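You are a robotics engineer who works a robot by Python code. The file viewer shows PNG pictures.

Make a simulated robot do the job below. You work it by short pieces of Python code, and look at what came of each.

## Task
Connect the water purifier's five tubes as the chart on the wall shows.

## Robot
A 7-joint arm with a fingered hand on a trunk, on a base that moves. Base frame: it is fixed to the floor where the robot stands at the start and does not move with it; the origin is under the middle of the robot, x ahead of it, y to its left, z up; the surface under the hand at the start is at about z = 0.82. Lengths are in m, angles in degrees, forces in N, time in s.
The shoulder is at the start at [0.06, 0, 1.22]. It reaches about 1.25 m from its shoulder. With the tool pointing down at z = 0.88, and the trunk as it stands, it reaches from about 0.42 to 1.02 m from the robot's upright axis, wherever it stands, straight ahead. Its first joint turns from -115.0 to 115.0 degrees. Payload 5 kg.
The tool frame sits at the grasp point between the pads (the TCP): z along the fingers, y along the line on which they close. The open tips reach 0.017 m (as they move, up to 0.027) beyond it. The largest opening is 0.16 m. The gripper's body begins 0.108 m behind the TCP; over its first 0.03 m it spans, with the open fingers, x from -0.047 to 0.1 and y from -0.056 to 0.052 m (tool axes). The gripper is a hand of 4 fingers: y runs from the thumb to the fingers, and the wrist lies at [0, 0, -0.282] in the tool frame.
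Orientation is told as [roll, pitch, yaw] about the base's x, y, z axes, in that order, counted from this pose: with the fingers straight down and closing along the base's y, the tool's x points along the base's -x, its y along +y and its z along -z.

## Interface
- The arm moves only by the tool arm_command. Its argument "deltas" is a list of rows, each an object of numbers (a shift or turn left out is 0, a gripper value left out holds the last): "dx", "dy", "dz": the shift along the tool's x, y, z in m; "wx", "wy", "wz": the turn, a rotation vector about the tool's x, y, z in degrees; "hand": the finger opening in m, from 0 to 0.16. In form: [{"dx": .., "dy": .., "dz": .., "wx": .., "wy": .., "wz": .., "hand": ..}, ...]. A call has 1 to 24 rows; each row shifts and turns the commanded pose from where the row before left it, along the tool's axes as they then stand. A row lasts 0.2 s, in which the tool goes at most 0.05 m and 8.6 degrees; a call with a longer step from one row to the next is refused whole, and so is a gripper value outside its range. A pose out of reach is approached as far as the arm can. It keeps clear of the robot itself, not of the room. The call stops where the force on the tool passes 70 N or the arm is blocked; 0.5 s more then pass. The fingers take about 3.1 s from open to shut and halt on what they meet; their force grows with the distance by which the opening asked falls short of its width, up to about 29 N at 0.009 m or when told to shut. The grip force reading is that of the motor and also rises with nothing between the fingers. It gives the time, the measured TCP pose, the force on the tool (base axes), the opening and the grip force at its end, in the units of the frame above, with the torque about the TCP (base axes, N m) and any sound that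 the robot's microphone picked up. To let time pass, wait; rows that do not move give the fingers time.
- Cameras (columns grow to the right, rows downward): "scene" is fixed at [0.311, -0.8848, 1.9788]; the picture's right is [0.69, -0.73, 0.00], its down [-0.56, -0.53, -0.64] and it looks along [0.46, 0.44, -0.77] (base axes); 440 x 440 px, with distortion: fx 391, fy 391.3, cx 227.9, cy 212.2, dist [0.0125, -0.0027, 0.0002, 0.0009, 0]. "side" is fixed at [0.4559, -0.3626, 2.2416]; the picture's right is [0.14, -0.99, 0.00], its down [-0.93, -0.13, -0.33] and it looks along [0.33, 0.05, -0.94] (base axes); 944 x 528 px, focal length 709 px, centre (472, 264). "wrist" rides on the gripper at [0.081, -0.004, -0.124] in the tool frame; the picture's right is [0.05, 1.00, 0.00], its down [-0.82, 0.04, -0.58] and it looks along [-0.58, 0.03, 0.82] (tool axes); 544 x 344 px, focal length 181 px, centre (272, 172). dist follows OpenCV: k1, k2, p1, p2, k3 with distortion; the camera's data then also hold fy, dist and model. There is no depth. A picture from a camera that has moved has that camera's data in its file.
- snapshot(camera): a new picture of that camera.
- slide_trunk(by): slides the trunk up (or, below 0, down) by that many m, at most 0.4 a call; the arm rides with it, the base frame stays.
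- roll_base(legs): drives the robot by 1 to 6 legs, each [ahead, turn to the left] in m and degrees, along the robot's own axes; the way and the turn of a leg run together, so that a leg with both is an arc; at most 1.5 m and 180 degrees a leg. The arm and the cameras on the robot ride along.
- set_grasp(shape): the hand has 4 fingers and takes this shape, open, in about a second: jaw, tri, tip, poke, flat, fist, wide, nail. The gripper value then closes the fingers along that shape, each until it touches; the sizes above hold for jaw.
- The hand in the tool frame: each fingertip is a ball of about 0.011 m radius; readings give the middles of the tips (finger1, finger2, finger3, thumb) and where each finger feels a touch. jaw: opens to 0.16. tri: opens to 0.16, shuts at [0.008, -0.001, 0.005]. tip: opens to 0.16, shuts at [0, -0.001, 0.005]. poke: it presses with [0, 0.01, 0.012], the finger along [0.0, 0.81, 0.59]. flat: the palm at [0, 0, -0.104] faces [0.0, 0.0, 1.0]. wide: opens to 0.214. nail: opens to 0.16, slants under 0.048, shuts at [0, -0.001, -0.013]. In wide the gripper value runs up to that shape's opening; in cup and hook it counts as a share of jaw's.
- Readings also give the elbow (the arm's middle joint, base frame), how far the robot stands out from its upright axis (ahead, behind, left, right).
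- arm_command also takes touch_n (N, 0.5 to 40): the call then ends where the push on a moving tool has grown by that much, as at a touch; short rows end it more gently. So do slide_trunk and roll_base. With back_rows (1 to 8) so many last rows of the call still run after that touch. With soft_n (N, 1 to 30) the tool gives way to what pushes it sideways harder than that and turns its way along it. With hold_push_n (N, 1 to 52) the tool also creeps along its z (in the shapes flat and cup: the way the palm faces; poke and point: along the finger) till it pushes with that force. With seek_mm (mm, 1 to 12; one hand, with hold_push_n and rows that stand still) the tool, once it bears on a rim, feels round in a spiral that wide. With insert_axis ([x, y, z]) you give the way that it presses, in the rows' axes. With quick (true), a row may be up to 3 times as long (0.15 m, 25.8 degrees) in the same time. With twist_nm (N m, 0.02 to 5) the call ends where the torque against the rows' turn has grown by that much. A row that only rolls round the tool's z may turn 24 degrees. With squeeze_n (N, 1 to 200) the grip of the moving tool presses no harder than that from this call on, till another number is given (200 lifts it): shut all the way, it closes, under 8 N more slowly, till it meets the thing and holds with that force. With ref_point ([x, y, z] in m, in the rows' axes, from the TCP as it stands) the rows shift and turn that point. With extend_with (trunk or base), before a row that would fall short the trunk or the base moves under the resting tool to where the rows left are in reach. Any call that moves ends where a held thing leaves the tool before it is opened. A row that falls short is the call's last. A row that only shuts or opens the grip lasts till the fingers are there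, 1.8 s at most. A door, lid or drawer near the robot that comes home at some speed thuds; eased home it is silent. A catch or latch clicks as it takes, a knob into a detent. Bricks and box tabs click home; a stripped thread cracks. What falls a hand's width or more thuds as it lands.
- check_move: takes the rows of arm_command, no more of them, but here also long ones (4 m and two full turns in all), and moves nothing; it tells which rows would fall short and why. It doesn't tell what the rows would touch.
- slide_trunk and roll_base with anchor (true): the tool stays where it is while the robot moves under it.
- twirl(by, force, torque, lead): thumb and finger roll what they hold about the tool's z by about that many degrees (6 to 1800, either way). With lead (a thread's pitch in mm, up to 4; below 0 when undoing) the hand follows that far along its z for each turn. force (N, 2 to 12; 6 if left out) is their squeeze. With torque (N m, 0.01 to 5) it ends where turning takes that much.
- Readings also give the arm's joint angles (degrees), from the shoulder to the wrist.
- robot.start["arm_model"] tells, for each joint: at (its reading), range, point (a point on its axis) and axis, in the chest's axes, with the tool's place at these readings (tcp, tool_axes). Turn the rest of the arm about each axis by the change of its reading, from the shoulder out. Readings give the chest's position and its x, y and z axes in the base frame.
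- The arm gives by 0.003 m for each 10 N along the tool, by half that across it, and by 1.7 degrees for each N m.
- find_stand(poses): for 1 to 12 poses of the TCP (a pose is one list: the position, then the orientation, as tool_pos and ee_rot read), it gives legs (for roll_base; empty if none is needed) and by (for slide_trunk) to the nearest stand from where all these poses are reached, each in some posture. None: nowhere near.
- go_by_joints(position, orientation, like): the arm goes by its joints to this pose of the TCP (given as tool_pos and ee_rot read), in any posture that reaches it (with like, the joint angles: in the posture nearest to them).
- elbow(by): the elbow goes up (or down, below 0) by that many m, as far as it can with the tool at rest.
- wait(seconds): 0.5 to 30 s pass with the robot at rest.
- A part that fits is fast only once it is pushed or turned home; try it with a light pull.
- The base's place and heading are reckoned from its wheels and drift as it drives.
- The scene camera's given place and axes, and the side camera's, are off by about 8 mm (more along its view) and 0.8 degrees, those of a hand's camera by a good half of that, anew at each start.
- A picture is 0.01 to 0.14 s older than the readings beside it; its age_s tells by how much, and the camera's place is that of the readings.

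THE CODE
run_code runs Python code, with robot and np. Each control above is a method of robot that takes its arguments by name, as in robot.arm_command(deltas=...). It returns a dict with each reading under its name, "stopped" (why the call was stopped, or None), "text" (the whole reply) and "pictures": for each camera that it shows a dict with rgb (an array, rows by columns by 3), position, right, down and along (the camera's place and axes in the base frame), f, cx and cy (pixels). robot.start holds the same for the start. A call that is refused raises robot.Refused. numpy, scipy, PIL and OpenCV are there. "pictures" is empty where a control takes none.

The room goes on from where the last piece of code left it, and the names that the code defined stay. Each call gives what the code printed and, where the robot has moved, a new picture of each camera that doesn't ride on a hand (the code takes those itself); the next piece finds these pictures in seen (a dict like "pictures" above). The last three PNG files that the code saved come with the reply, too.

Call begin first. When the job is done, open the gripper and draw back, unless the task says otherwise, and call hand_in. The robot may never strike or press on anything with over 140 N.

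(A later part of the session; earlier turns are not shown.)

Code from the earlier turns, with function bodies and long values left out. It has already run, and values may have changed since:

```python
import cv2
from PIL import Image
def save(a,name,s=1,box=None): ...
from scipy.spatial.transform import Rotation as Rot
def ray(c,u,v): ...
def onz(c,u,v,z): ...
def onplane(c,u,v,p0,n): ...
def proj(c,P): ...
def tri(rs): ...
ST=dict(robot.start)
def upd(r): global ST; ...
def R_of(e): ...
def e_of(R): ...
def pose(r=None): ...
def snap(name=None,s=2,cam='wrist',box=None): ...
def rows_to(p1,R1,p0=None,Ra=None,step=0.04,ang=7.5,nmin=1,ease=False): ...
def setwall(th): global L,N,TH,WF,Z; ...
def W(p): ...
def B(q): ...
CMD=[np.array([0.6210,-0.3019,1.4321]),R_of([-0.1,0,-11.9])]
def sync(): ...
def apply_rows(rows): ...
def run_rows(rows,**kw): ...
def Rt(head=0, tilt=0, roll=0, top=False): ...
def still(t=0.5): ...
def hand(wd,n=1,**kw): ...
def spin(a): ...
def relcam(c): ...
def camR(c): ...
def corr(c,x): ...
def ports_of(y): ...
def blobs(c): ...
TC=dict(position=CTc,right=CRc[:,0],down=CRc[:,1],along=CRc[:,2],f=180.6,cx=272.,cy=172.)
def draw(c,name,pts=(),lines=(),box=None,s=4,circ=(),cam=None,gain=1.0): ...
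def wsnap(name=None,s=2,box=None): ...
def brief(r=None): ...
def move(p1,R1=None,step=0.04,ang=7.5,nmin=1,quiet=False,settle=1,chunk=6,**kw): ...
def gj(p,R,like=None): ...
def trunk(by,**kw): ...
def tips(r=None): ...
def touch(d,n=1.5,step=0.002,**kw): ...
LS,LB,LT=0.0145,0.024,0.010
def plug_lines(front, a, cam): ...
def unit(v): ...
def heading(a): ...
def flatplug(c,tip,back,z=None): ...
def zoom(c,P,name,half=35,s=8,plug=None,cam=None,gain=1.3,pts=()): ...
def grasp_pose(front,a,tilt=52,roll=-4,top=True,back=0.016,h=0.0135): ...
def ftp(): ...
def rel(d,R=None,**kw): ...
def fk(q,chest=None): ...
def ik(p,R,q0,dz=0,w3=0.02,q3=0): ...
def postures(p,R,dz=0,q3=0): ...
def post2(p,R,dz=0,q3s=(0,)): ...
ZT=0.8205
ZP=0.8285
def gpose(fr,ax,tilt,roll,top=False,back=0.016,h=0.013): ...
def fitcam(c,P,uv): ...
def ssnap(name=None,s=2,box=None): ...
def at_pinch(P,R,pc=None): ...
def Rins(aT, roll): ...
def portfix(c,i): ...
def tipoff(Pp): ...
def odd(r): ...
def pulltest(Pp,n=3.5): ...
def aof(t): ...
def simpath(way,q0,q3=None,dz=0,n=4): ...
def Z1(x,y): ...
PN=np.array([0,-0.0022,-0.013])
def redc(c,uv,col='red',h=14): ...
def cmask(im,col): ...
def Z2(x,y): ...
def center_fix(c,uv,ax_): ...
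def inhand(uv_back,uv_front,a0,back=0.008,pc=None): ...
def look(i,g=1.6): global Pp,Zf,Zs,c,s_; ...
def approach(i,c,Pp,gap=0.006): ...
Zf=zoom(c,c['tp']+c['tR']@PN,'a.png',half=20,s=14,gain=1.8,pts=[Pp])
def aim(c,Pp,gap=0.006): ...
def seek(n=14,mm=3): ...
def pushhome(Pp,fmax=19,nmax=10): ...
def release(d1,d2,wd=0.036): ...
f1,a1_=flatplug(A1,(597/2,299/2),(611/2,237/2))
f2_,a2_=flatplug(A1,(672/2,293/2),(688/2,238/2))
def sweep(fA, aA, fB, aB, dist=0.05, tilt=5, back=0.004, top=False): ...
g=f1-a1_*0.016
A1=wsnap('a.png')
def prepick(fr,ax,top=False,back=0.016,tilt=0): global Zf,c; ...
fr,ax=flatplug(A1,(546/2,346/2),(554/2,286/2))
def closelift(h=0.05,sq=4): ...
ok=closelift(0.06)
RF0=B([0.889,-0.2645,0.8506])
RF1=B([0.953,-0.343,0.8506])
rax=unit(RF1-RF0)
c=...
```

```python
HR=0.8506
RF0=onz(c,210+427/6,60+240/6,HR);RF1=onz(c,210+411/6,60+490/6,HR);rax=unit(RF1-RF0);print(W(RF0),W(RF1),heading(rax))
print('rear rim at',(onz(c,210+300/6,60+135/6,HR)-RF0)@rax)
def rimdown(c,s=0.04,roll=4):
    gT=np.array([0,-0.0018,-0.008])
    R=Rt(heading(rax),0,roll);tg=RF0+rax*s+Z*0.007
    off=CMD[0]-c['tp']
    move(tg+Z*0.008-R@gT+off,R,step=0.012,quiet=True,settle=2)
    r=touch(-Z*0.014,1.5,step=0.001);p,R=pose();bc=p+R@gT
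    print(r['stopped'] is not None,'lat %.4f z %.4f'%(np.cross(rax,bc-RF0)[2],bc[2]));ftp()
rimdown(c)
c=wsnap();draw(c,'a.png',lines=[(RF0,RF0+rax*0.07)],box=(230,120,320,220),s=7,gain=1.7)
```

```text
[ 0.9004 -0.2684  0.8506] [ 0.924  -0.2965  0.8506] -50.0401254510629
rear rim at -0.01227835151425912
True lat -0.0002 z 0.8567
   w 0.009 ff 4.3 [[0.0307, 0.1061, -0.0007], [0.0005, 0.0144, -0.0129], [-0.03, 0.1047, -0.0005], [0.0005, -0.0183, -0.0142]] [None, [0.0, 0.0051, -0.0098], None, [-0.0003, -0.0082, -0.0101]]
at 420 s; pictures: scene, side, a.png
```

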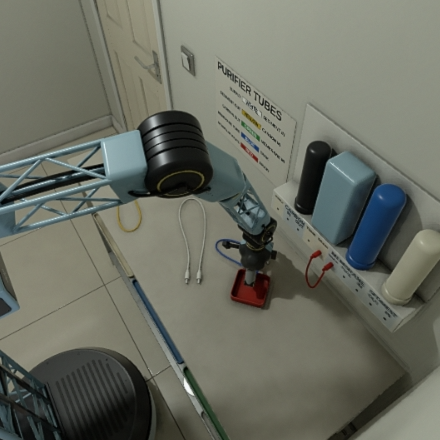

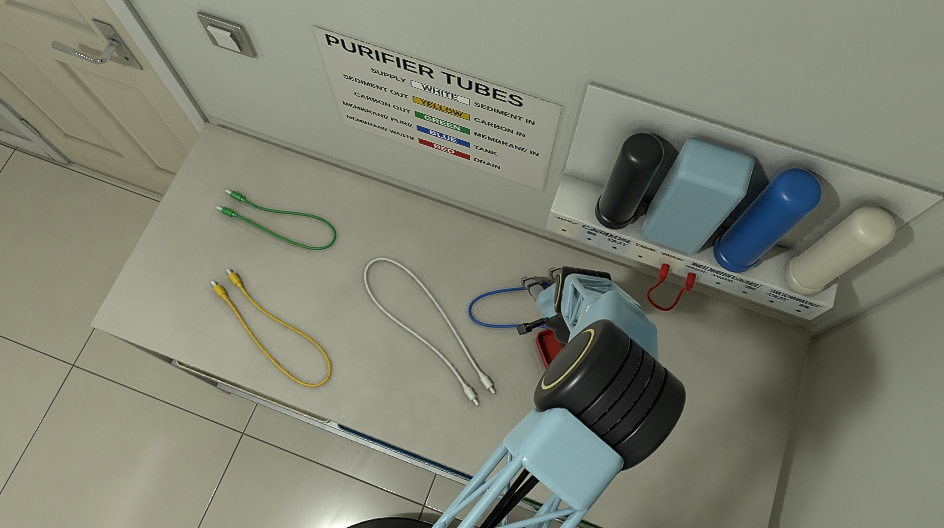

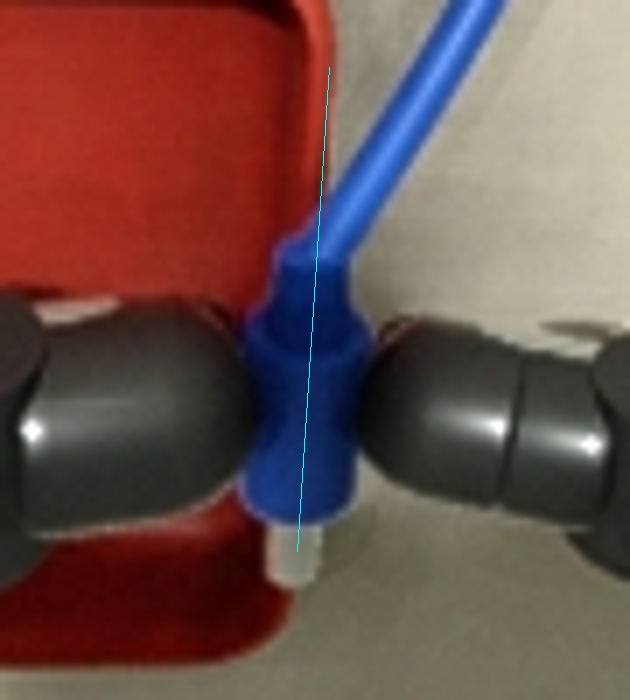

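```python
side_=np.cross(Z,rax)
move(CMD[0]+Z*0.0015-side_*0.0011,nmin=1,settle=0,quiet=True)
run_rows([{}],squeeze_n=1.5)
def pinchW(): p,R=pose();return p+R@PN
def rimpress(zt=0.8578,fmax=9):
    for k in range(8):
        if pinchW()[2]<=zt+0.0004 or ST['wrist_force'][2]>fmax: break
        st=min(0.002,pinchW()[2]-zt+0.0003)
        v=CMD[1].T@(-Z*st/2);run_rows([dict(dx=v[0],dy=v[1],dz=v[2])]*2+[{}])
        print('   z %.4f F'%pinchW()[2],W(ST['wrist_force']).round(1),ST['gripper_width'],ST.get('touch'))
def rimtilt(da,step=5):
    n=int(np.ceil(abs(da)/step))
    P=CMD[0]+CMD[1]@PN
    for k in range(n):
        R=CMD[1]@Rot.from_rotvec([0,da/n,0],degrees=True).as_matrix()
        rows=rows_to(P-R@PN,R,CMD[0],CMD[1],nmin=2)
        run_rows(rows)
        print('   tilt %.1f z %.4f F'%(np.degrees(np.arccos(-pose()[1][2,2])),pinchW()[2]),W(ST['wrist_force']).round(1),ST['gripper_width'],ST['joint angles'])
        if ST['stopped'] or np.linalg.norm(ST['wrist_force'])>14: break
    run_rows([{}]);ftp()
print((Rt(-50,10,4).T@Rt(-50,15,4)).round(3),np.degrees(Rot.from_matrix(Rt(-50,10,4).T@Rt(-50,15,4)).as_rotvec()))
rimpress()
c=wsnap();draw(c,'a.png',box=(230,130,320,220),s=7,gain=1.7)
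```

```text
[[ 0.996 -0.    -0.087]
 [-0.     1.     0.   ]
 [ 0.087  0.     0.996]] [-0. -5.  0.]
   z 0.8616 F [-0.2 -0.   2.3] 0.0091 [None, [0.0, 0.0048, -0.0099], None, [-0.0001, -0.0094, -0.0101]]
   z 0.8616 F [-0.6  0.4  3.9] 0.0095 [None, [-0.0002, 0.0052, -0.0104], None, [-0.0003, -0.0086, -0.0115]]
   z 0.8611 F [-1.5 -0.2  6.5] 0.0105 [None, [-0.0001, 0.0047, -0.011], None, [-0.0003, -0.0091, -0.0101]]
   z 0.8549 F [0.3 0.2 0. ] 0.0096 [None, [-0.0005, 0.0055, -0.0134], None, [-0.0011, -0.0097, -0.015]]
at 424 s; pictures: scene, side, a.png
```

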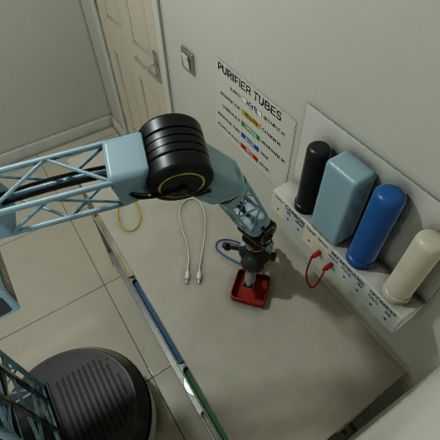

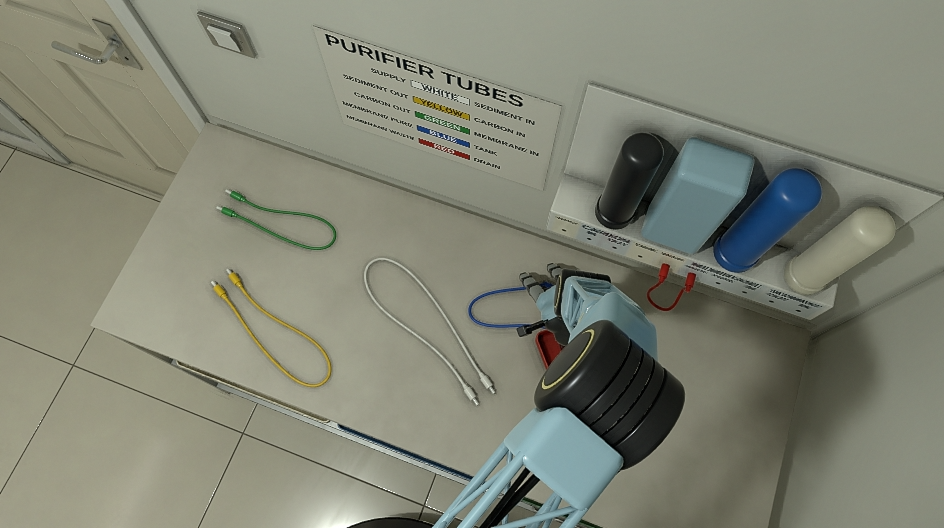

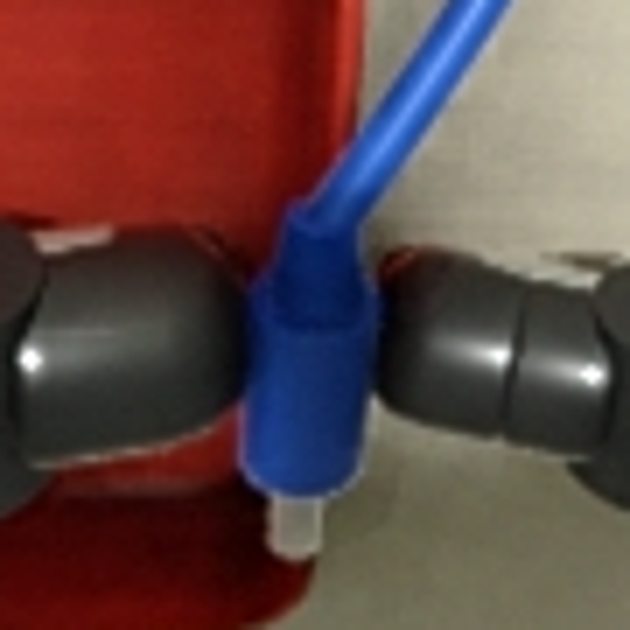

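```python
move(CMD[0]+Z*0.0005+side_*0.0011,nmin=1,settle=0,quiet=True)
rimtilt(-25)
c=wsnap();p,R=c['tp'],c['tR'];aT_=R.T@rax
Zf=zoom(c,PN,'a.png',plug=(PN+aT_*0.017,aT_),cam=TC,half=30,s=9,gain=1.7)
```

```text
tilt 6.7 z 0.8558 F [ 1.2  0.2 -0.8] 0.0093 [16.6, 73.8, 9.1, 87.0, -33.3, 15.3, -22.7]
   tilt 10.7 z 0.8553 F [-0.7  0.7  0. ] 0.0093 [9.9, 72.8, 1.7, 89.6, -33.0, 8.9, -17.2]
   tilt 15.5 z 0.8565 F [ 0.  -0.1 -0.4] 0.0092 [1.6, 72.9, -7.2, 91.8, -31.0, 2.6, -11.8]
   tilt 20.4 z 0.8561 F [ 0.4 -0.2 -0.3] 0.0089 [-7.0, 74.5, -16.0, 93.8, -27.0, -3.2, -7.8]
   tilt 25.4 z 0.8550 F [ 0.1 -0.7  0.1] 0.0089 [-14.7, 77.1, -23.7, 95.7, -21.7, -8.2, -4.8]
   w 0.0089 ff 1.6 [[0.0299, 0.1172, -0.0089], [-0.0001, 0.014, -0.0123], [-0.0299, 0.117, -0.0091], [0.0003, -0.0187, -0.0142]] [None, [-0.0002, 0.0063, -0.014], None, [-0.0008, -0.0091, -0.0151]]
a.png origin (np.int64(243), np.int64(149)) scale 9
at 431 s; pictures: scene, side, a.png
```

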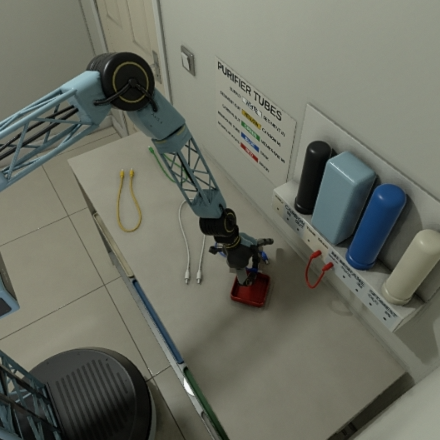

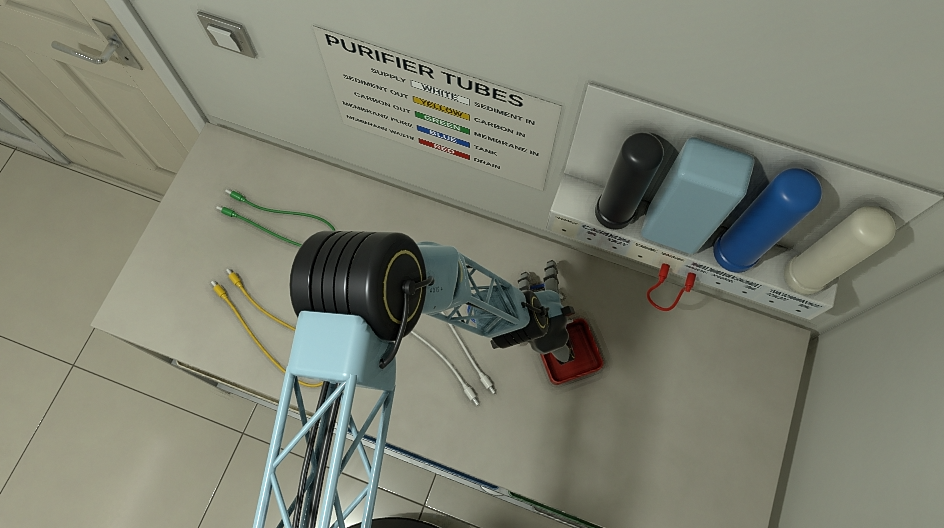

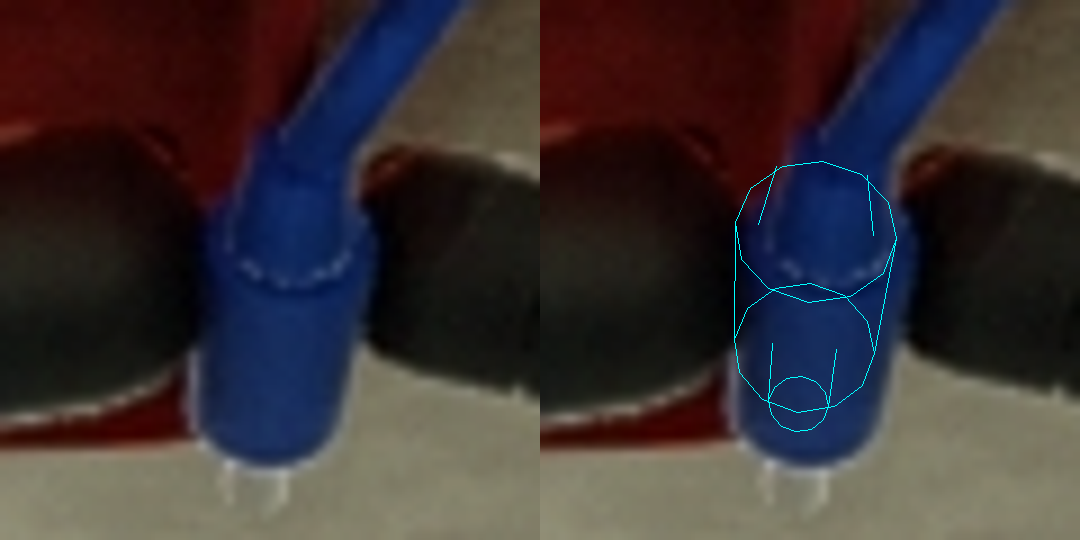

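```python
rimtilt(-25)
c=wsnap('b.png');p,R=c['tp'],c['tR'];aT_=R.T@rax
Zf=zoom(c,PN,'a.png',plug=(PN+aT_*0.017,aT_),cam=TC,half=30,s=9,gain=1.7);print(tips())
```

```text
tilt 30.1 z 0.8549 F [ 0.1 -0.6 -0.4] 0.0089 [-21.6, 80.5, -30.1, 96.7, -16.0, -11.0, -2.7]
   tilt 35.2 z 0.8556 F [ 0.2  0.  -0.4] 0.0089 [-28.1, 84.6, -35.8, 97.6, -9.9, -13.5, -0.7]
   tilt 40.3 z 0.8563 F [-0.9 -0.7 -0.8] 0.0089 [-34.0, 89.2, -40.5, 97.9, -3.7, -14.5, 1.3]
   tilt 45.2 z 0.8559 F [-0.5  0.2  0.4] 0.0085 [-39.4, 94.3, -44.8, 97.6, 2.4, -13.7, 3.2]
   tilt 50.4 z 0.8559 F [-0.5  0.7 -0.2] 0.0082 [-44.7, 99.8, -48.8, 97.2, 8.3, -12.5, 5.3]
   w 0.0082 ff 1.1 [[0.0299, 0.1172, -0.0089], [-0.0002, 0.0128, -0.0118], [-0.0299, 0.117, -0.0091], [0.0003, -0.0187, -0.0142]] [None, [-0.0011, 0.0047, -0.0171], None, [-0.0018, -0.0086, -0.0177]]
a.png origin (np.int64(243), np.int64(149)) scale 9
[[ 1.0064 -0.2073  0.8386]
 [ 0.9363 -0.2885  0.8563]
 [ 1.0283 -0.2386  0.8845]
 [ 0.9108 -0.3071  0.8552]]
at 436 s; pictures: scene, side, b.png, a.png
```

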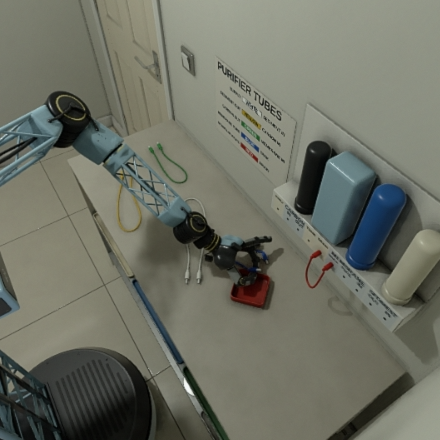

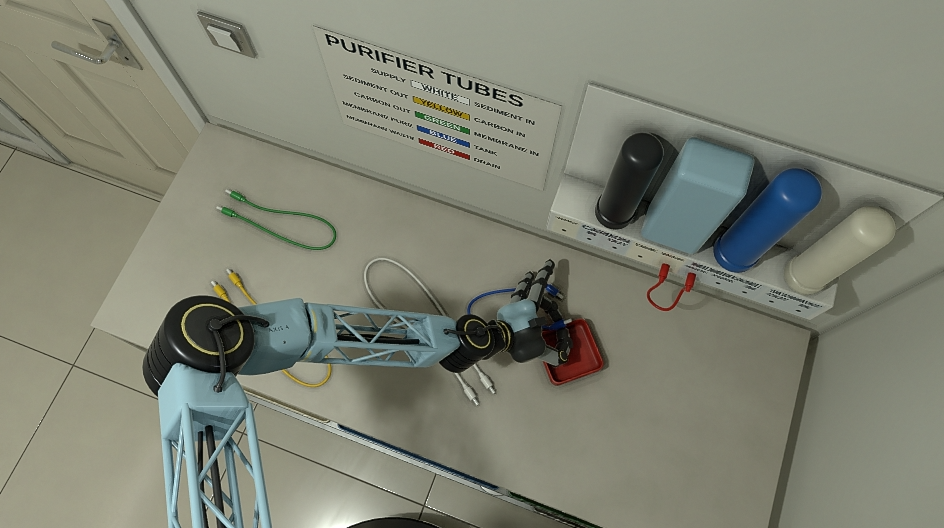

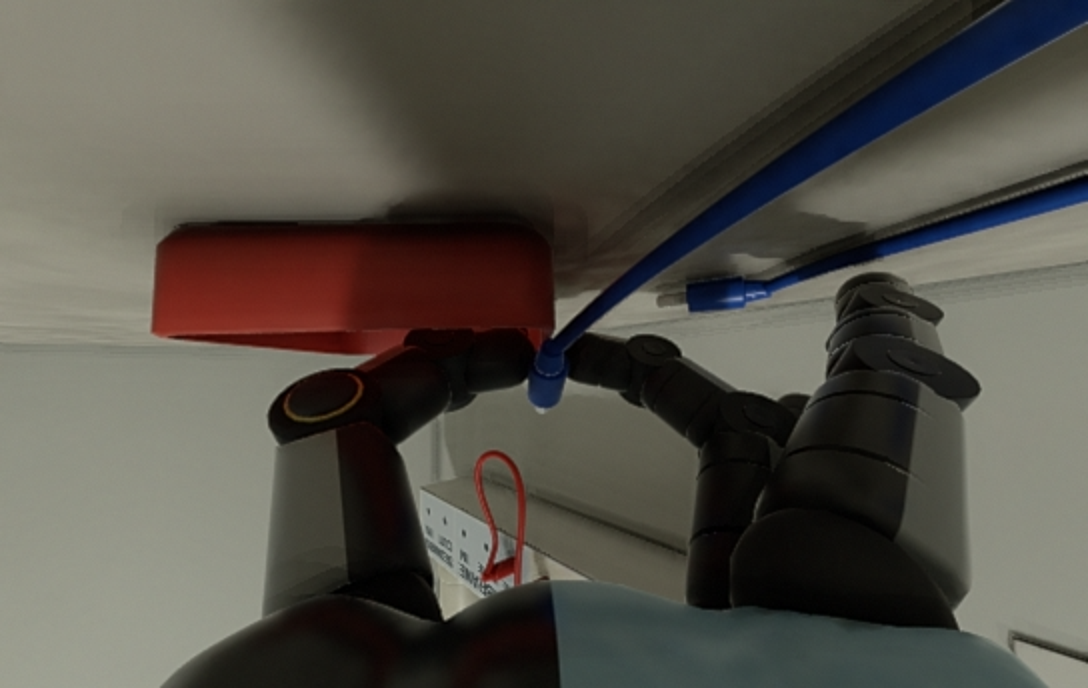

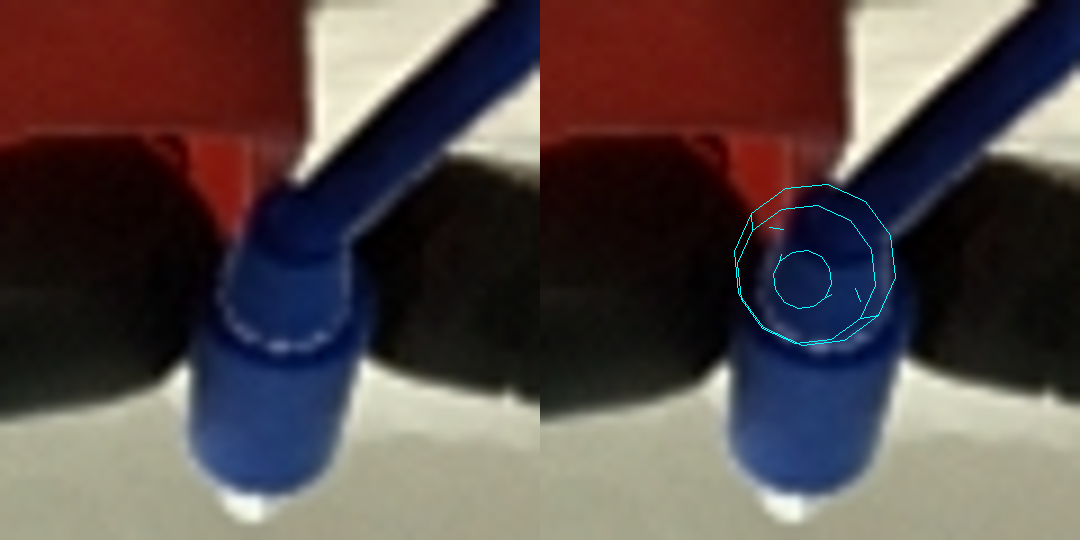

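```python
rel([0,0,0.025],step=0.012,quiet=True)
R=Rt(-55,25,6)
move(at_pinch(B([0.90,-0.205,0.875]),R),R,step=0.025,quiet=True);ftp()
move(at_pinch(B([0.90,-0.205,0.843]),R),R,step=0.01);ftp()
hand(0.03,1)
rel([0,0,0.035],quiet=True)
R=Rt(-60,0,0);move(at_pinch(B([0.90,-0.205,0.875]),R),R);still()
A1=wsnap('a.png')
```

```text
w 0.0082 ff 1.3 [[0.0299, 0.1172, -0.0089], [-0.0002, 0.0119, -0.0116], [-0.0299, 0.117, -0.0091], [0.0003, -0.0187, -0.0142]] [None, [-0.0009, 0.004, -0.0171], None, [-0.0014, -0.0097, -0.0181]]
t 440.1 W [ 0.9073 -0.2093  0.8333] F [ 0.3 -1.   0.3] T [ 0.01 -0.03 -0.01] w 0.0083 ff 1.4 q [-25.6, 79.1, -25.5, 97.6, -14.3, -7.3, 3.3] elb [0.68 0.03 1.5 ] stop None
   err [ 0.0014 -0.0018  0.0018] 0.32
   w 0.0083 ff 1.4 [[0.0299, 0.1172, -0.0089], [-0.0002, 0.0119, -0.0116], [-0.0299, 0.117, -0.0091], [0.0003, -0.0187, -0.0142]] [None, [-0.0016, 0.0044, -0.0171], None, [-0.0013, -0.0087, -0.0183]]
t 444.9 W [ 0.9024 -0.2044  0.8625] F [ 0.1 -0.4 -0.1] T [-0.   -0.03 -0.01] w 0.0291 ff 0.1 q [7.9, 71.6, 7.2, 88.6, -19.7, 21.0, -17.7] elb [ 0.7  -0.23  1.56] stop None
   err [ 0.0005 -0.0005  0.0005] 0.26
at 445 s; pictures: scene, side, a.png
```

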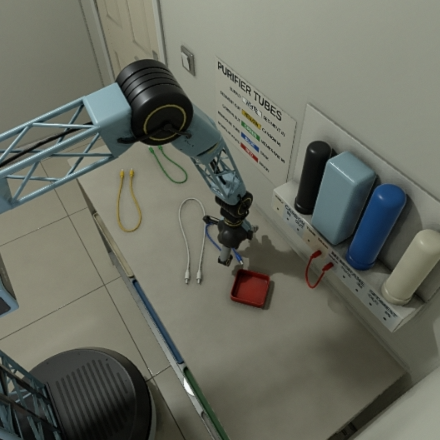

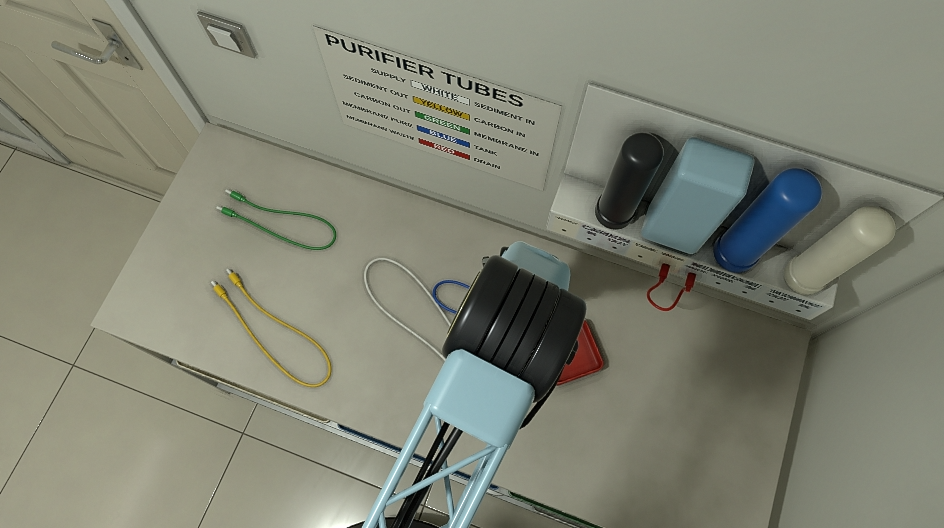

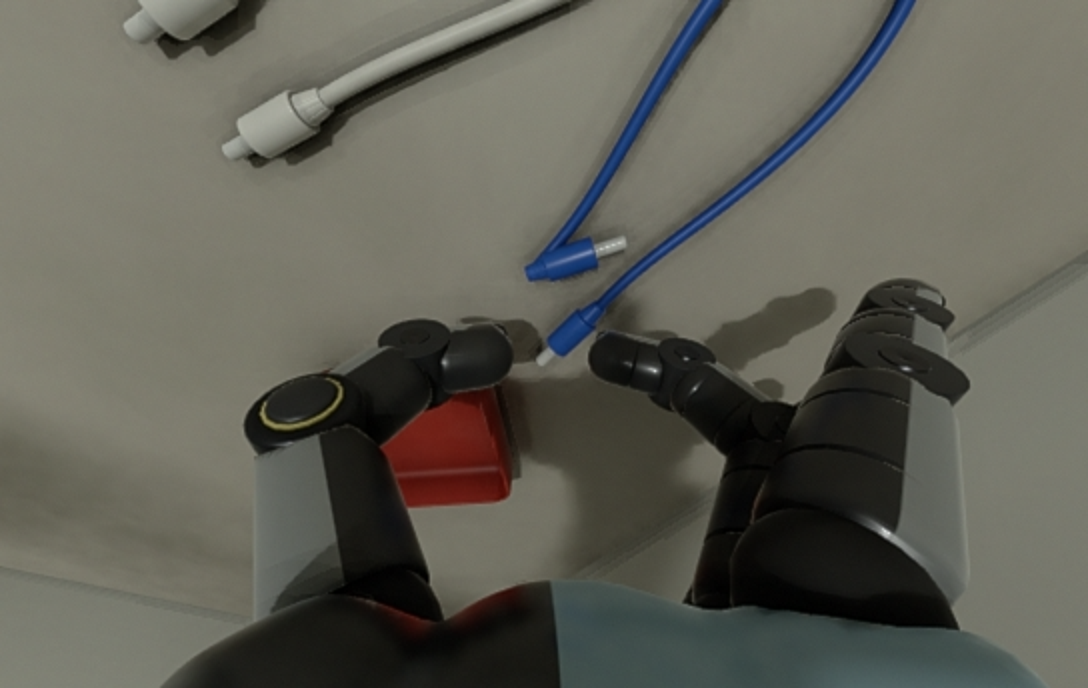

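```python
def plan(c,ctr,name='a.png',half=0.12,px=2800,z=0.8265,foot=(),gain=1.4):
    n=int(2*half*px);g=(np.arange(n)+0.5)/px-half
    nn,ll=np.meshgrid(ctr[0]-g,ctr[1]-g,indexing='ij')
    P=np.stack([nn,ll,np.full_like(nn,z)],-1).reshape(-1,3)@WF.T
    uv=(proj(c,P)-0.5).astype(np.float32).reshape(n,n,2)
    im=cv2.remap(np.clip(c['rgb']*gain,0,255).astype(np.uint8),uv[...,0],uv[...,1],cv2.INTER_CUBIC)
    f=lambda Q:(int((ctr[1]+half-W(Q)[1])*px),int((ctr[0]+half-W(Q)[0])*px))
    for (fr,ax,top),col in zip(foot,((255,255,0),(255,0,255))):
        p,R=gpose(fr,ax,0,0,top)
        for (x,y,r) in [(0,0.024,0.011),(0,0.036,0.011),(0,0.048,0.012),(0,-0.027,0.013),(0,-0.04,0.013),(0,-0.052,0.013),(0.03,0.12,0.011),(-0.03,0.12,0.011)]:
            cv2.circle(im,f(p+R@[x,y,0]),int(r*px),col,1)
        cv2.line(im,f(fr+ax*LS),f(fr-ax*LB),col,1)
    Image.fromarray(im).save(name)
    return lambda x,y:B([ctr[0]+half-y/px,ctr[1]+half-x/px,ZP])
fA,aA=flatplug(A1,(540/2,363/2),(588/2,317/2));fB,aB=flatplug(A1,(626/2,242/2),(549/2,266/2))
Pl=plan(A1,(0.91,-0.2),foot=[(fA,aA,False),(fB,aB,False)],half=0.14,px=2600)
```

```text
len 0.0402 front [ 0.9223 -0.2272  0.8285] head -96.3
len 0.0375 front [ 0.9065 -0.1716  0.8285] head 51.7
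at 445 s; pictures: a.png
```

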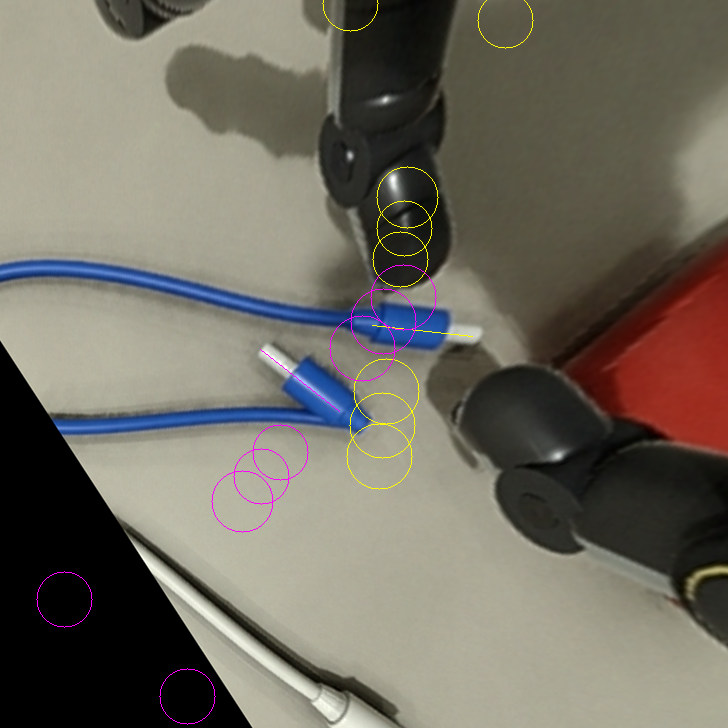

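```python
fr,ax=fA,aA
p,R=gpose(fr,ax,0,0,False,0.015)
sync();move(p+ax*0.013+Z*0.025,R,quiet=True,step=0.02)
r=touch(-Z*0.03,1.8,step=0.0015);print(r['stopped'] is not None,tips()[:,2],r.get('touch'))
move(CMD[0]+Z*0.001-ax*0.021,step=0.004,quiet=True)
move(CMD[0]+ax*0.008,step=0.004,quiet=True)
r=touch(-Z*0.004,1.8,step=0.001);print(r['stopped'] is not None,tips()[:,2],r.get('touch'))
c=wsnap('b.png');Zf=zoom(c,fr-ax*0.01,'a.png',plug=(fr,ax),half=28,s=10,gain=1.7,pts=[c['tp']+c['tR']@np.array([0,-0.0015,-0.008])])
```

```text
True [0.8326 0.8316 0.8326 0.8329] [None, [0.0024, 0.0183, -0.001], None, [-0.0003, -0.0286, -0.0012]]
True [0.8325 0.8311 0.8325 0.8331] [None, [0.0028, 0.0186, -0.002], None, [0.0004, -0.0271, -0.0023]]
a.png origin (np.int64(244), np.int64(153)) scale 10
at 455 s; pictures: scene, side, b.png, a.png
```

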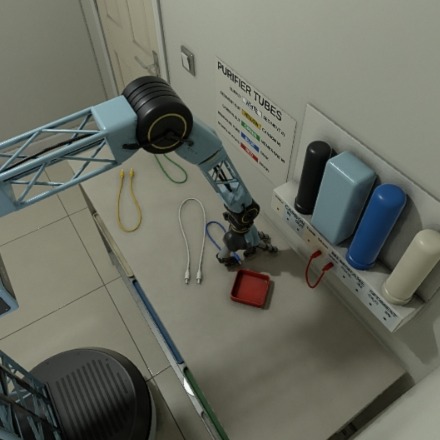

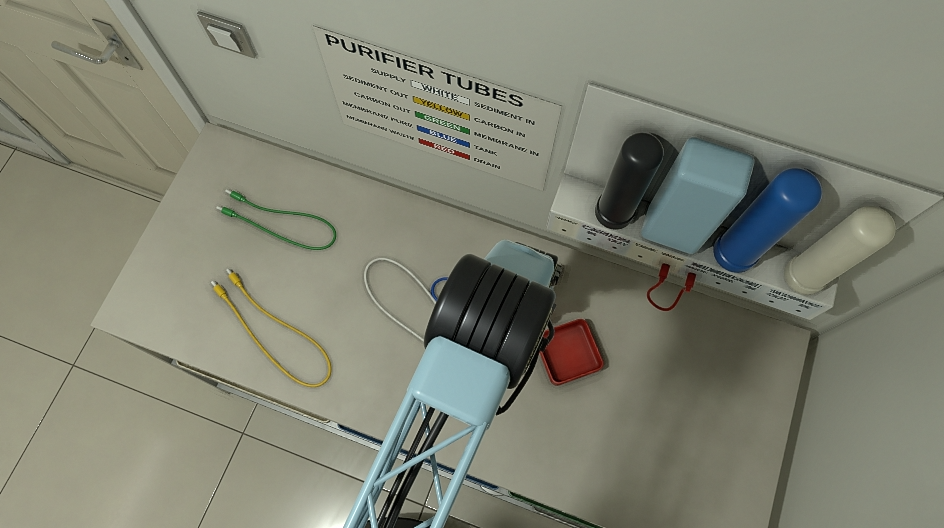

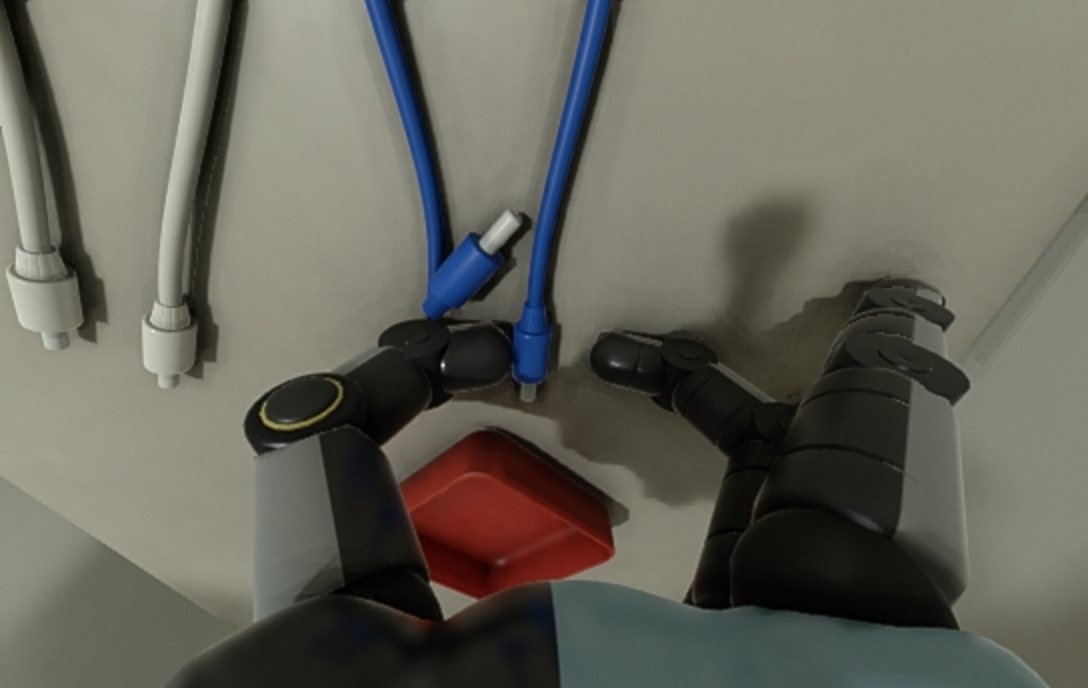

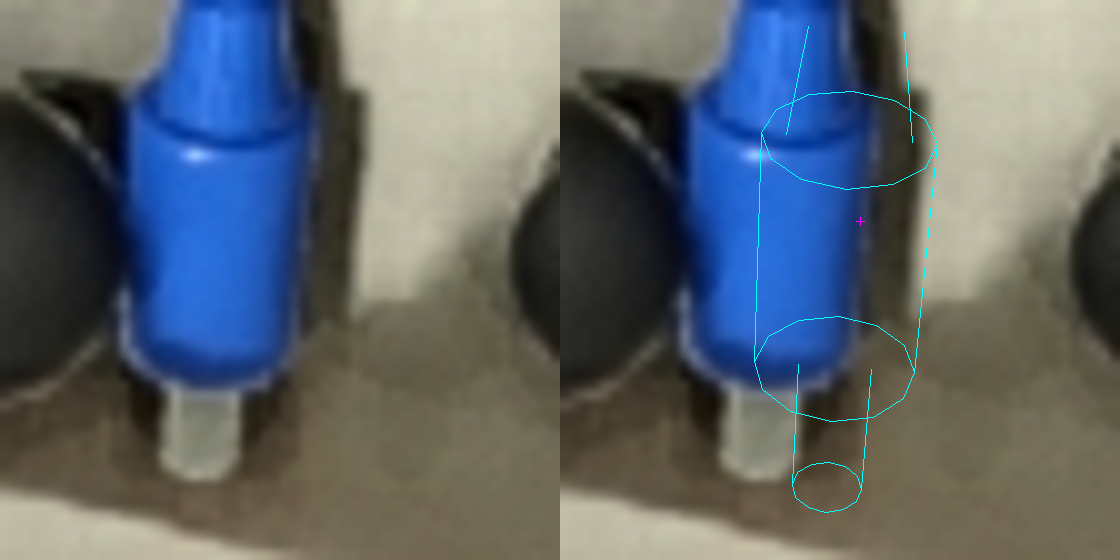

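```python
def recenter(c,uv_back,uv_front,along=0.009):
    # put the pinch 'along' m ahead of the body's rear face
    Kb=onz(c,*uv_back,ZP);Kf=onz(c,*uv_front,ZP);a=unit(Kf-Kb);g=(Kb+Kf)/2+a*(along-0.012)
    d=g-(c['tp']+c['tR']@np.array([0,-0.0015,-0.008]));d[2]=0;print('shift',W(d),'len',np.linalg.norm(Kf-Kb))
    if np.linalg.norm(d)>0.0007:
        move(CMD[0]+Z*0.001+d,step=0.003,quiet=True,settle=0)
        r=touch(-Z*0.004,1.8,step=0.001);print(r['stopped'] is not None,tips()[:,2])
recenter(c,Zf(222,100),Zf(208,338))
ok=closelift(0.06)
def torim(via=None):
    global c
    R=Rt(heading(rax),0,4)
    if via is not None: move(*via,step=0.025,quiet=True)
    move(at_pinch(RF0+rax*0.045+Z*0.035,R),R,step=0.025,settle=3);ftp()
    c=wsnap();draw(c,'a.png',lines=[(RF0,RF0+rax*0.07)],box=(210,60,350,220),s=6,gain=1.7)
if ok: torim()
```

```text
shift [-0.0067  0.0043  0.    ] len 0.024333992983449956
True [0.8316 0.8302 0.8316 0.8322]
   w 0.02 ff 0.1 [[0.0303, 0.1231, -0.0139], [-0.0005, 0.0194, -0.0121], [-0.0301, 0.1215, -0.0125], [-0.0004, -0.0215, -0.014]] [None, None, None, [0.0001, -0.0214, -0.0011]]
   w 0.0088 ff 4.4 [[0.0296, 0.1108, -0.0026], [0.0007, 0.014, -0.0121], [-0.0305, 0.106, -0.0012], [0.0004, -0.0196, -0.0152]] [None, [-0.0002, 0.0051, -0.0099], None, [-0.0005, -0.009, -0.0108]]
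t 463.2 W [ 0.9333 -0.3026  0.8741] F [0.3 1.2 0.2] T [-0.03  0.03 -0.05] w 0.0088 ff 4.0 q [21.0, 72.9, 13.7, 84.3, -24.5, 23.1, -34.7] elb [ 0.68 -0.34  1.55] stop None
   err [ 0.0016 -0.0017  0.0013] 0.32
   w 0.0088 ff 4.0 [[0.0299, 0.1062, -0.0006], [0.0007, 0.014, -0.0121], [-0.0305, 0.106, -0.0012], [0.0004, -0.0196, -0.0152]] [None, [-0.0001, 0.0054, -0.0093], None, [-0.0002, -0.0086, -0.0114]]
at 464 s; pictures: scene, side, a.png
```

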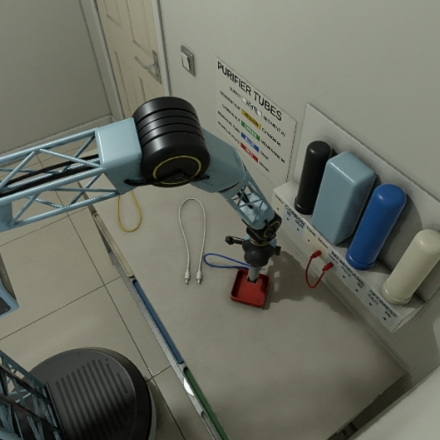

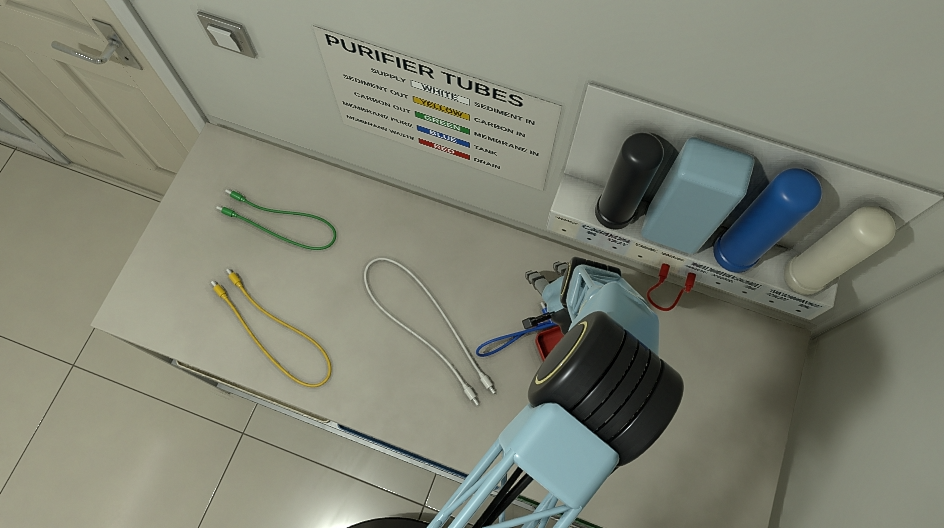

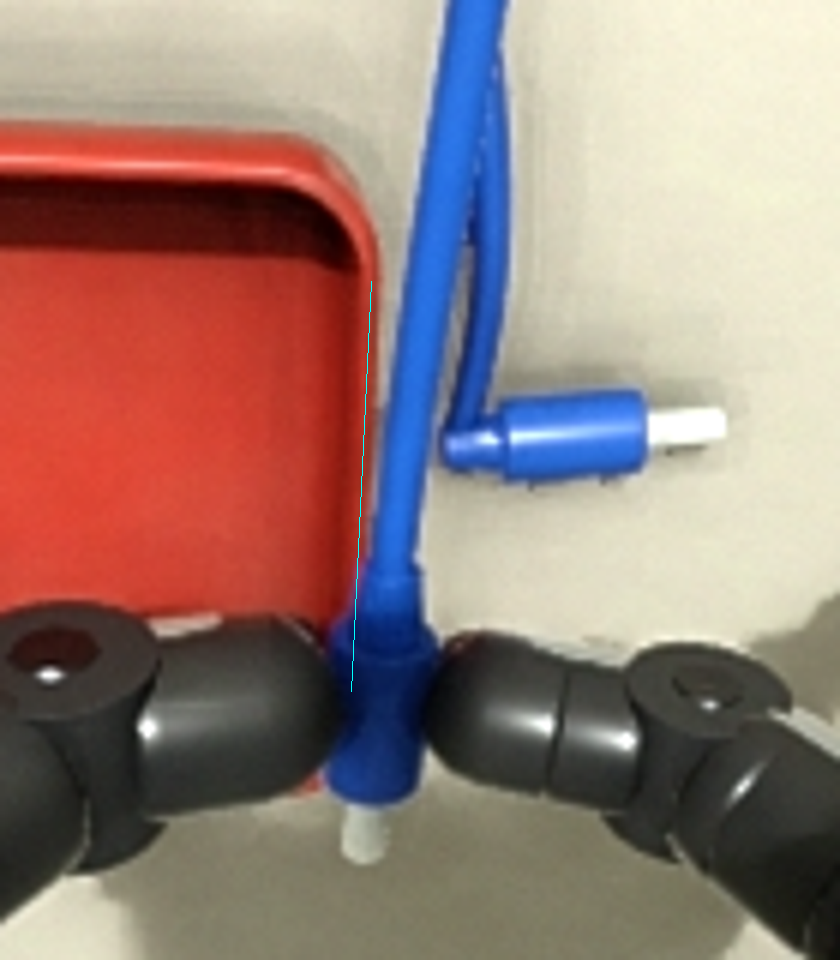

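```python
rimdown(c)
z0=pinchW()[2];print('pinch z',z0)
c=wsnap();draw(c,'a.png',lines=[(RF0,RF0+rax*0.07)],box=(230,120,320,220),s=6,gain=1.7)
run_rows([{}],squeeze_n=1.5)
def dz_(d): v=CMD[1].T@(Z*d);run_rows([dict(dx=v[0],dy=v[1],dz=v[2])])
dz_(-0.0015);rimtilt(-20)
c=wsnap();p,R=c['tp'],c['tR'];aT_=R.T@rax
Zf=zoom(c,PN,'b.png',plug=(PN+aT_*0.015+R.T@Z*(HR+0.007-pinchW()[2]),aT_),cam=TC,half=30,s=9,gain=1.7)
```

```text
True lat -0.0007 z 0.8574
   w 0.0089 ff 3.7 [[0.0299, 0.1062, -0.0006], [0.0007, 0.014, -0.0121], [-0.0305, 0.106, -0.0012], [0.0004, -0.0196, -0.0152]] [None, [0.0005, 0.0054, -0.0098], None, [0.0003, -0.0092, -0.0117]]
pinch z 0.8624038861641058
   tilt 6.5 z 0.8619 F [-1.3 -0.4  2.9] 0.0102 [15.0, 73.5, 6.8, 86.8, -25.2, 14.6, -29.3]
   tilt 10.7 z 0.8606 F [ 0.5 -0.3  3. ] 0.0104 [8.9, 72.7, 0.1, 89.6, -24.6, 8.3, -24.5]
   tilt 15.2 z 0.8609 F [-0.   1.   2.9] 0.0101 [1.8, 72.9, -7.3, 91.9, -22.5, 2.3, -20.1]
   tilt 20.3 z 0.8604 F [0.7 0.1 1.1] 0.0087 [-5.8, 74.1, -15.0, 94.0, -19.1, -3.3, -16.6]
   w 0.0087 ff 2.0 [[0.0297, 0.1164, -0.0093], [0.0004, 0.0134, -0.0112], [-0.0302, 0.1179, -0.0093], [-0.0002, -0.0188, -0.0142]] [None, [0.0006, 0.0065, -0.0111], None, [-0.0001, -0.0088, -0.0101]]
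b.png origin (np.int64(243), np.int64(149)) scale 9
at 473 s; pictures: scene, side, a.png, b.png
```

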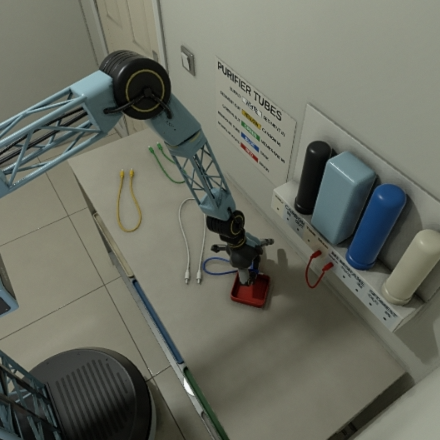

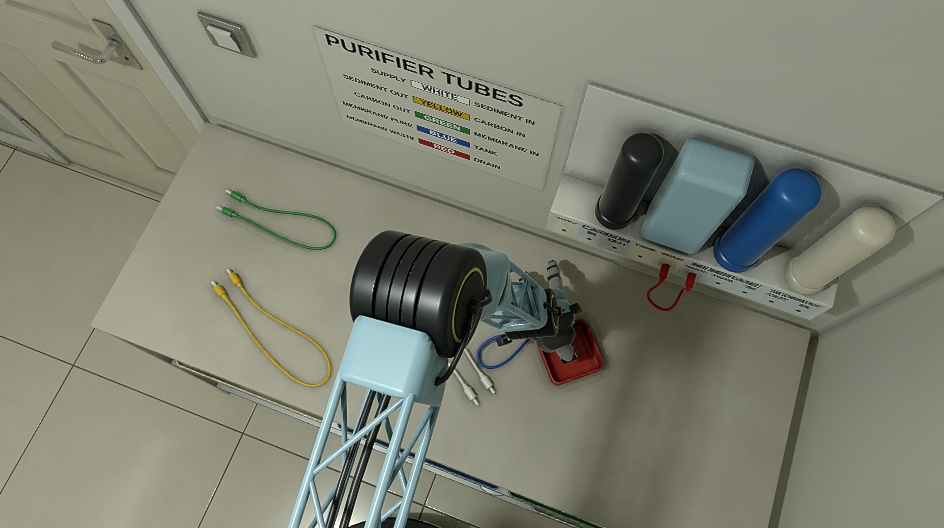

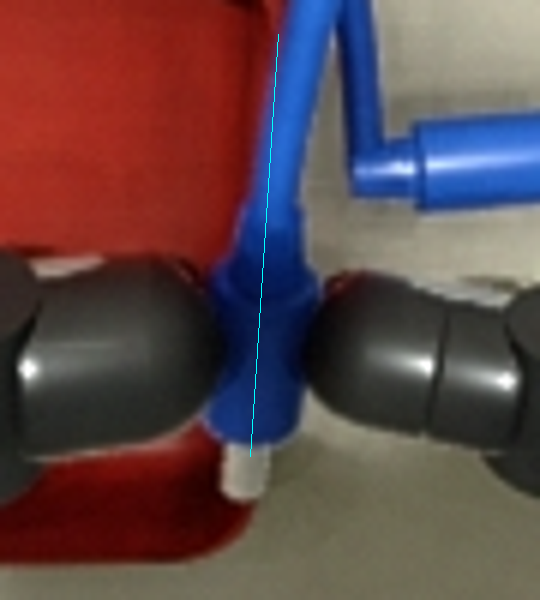

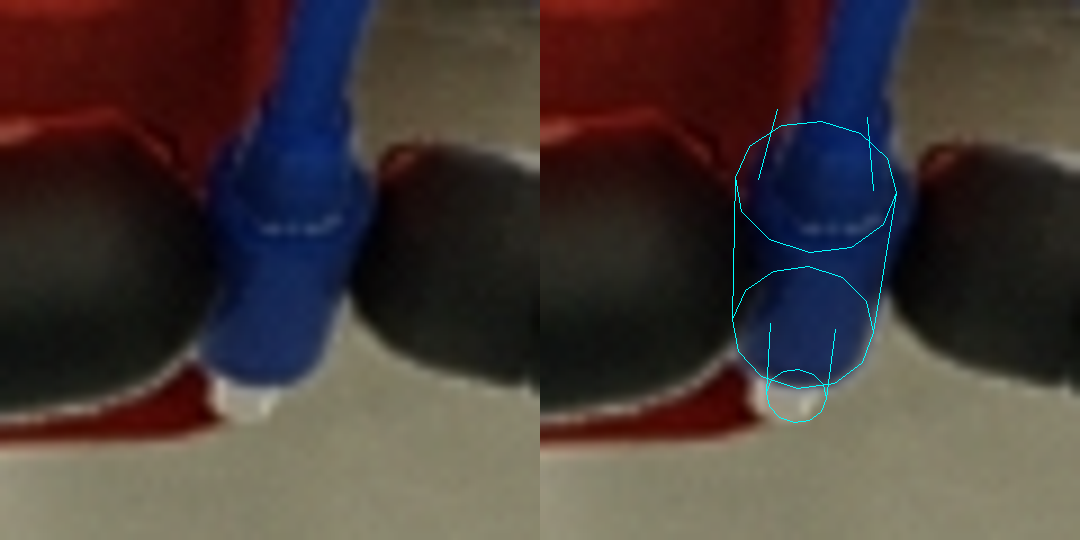

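```python
dz_(-0.001);rimtilt(-15)
dz_(-0.0008);rimtilt(-15)
def rimlook():
    global c,Zf
    c=wsnap();p,R=c['tp'],c['tR'];aT_=R.T@rax
    Zf=zoom(c,PN,'b.png',plug=(PN+aT_*0.015+R.T@Z*(HR+0.007-pinchW()[2]),aT_),cam=TC,half=25,s=11,gain=1.9,pts=[PN])
rimlook()
```

```text
tilt 25.0 z 0.8603 F [ 0.5 -0.5  3.5] 0.0089 [-12.7, 76.4, -21.7, 95.4, -14.8, -7.5, -13.9]
   tilt 29.9 z 0.8596 F [-0.4  0.7  2.6] 0.009 [-19.6, 79.6, -28.0, 96.7, -9.4, -11.0, -11.6]
   tilt 34.8 z 0.8604 F [0.3 0.7 0.7] 0.0089 [-26.1, 83.3, -33.5, 97.5, -3.5, -13.1, -9.5]
   w 0.0089 ff 0.8 [[0.0298, 0.1175, -0.0092], [0.0, 0.0148, -0.0115], [-0.0302, 0.1179, -0.0093], [-0.0002, -0.0188, -0.0142]] [None, [0.0018, 0.0059, -0.0104], None, [0.0008, -0.0088, -0.0108]]
   tilt 40.0 z 0.8583 F [-0.1  1.1 -0.3] 0.0088 [-32.0, 88.0, -38.3, 97.7, 2.6, -14.7, -7.5]
   tilt 45.1 z 0.8587 F [ 0.7  0.2 -0.7] 0.0087 [-37.9, 93.0, -42.9, 97.7, 9.0, -14.5, -5.4]
   tilt 50.0 z 0.8581 F [-0.4  0.2  0. ] 0.0087 [-43.0, 98.3, -46.9, 97.2, 14.9, -13.4, -3.6]
   w 0.0087 ff 1.4 [[0.0298, 0.1175, -0.0092], [0.0001, 0.0142, -0.0108], [-0.0302, 0.1179, -0.0093], [-0.0002, -0.0188, -0.0142]] [None, [-0.0005, 0.0048, -0.0121], None, [-0.0004, -0.0094, -0.0132]]
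b.png origin (np.int64(248), np.int64(154)) scale 11
at 480 s; pictures: scene, side, b.png
```

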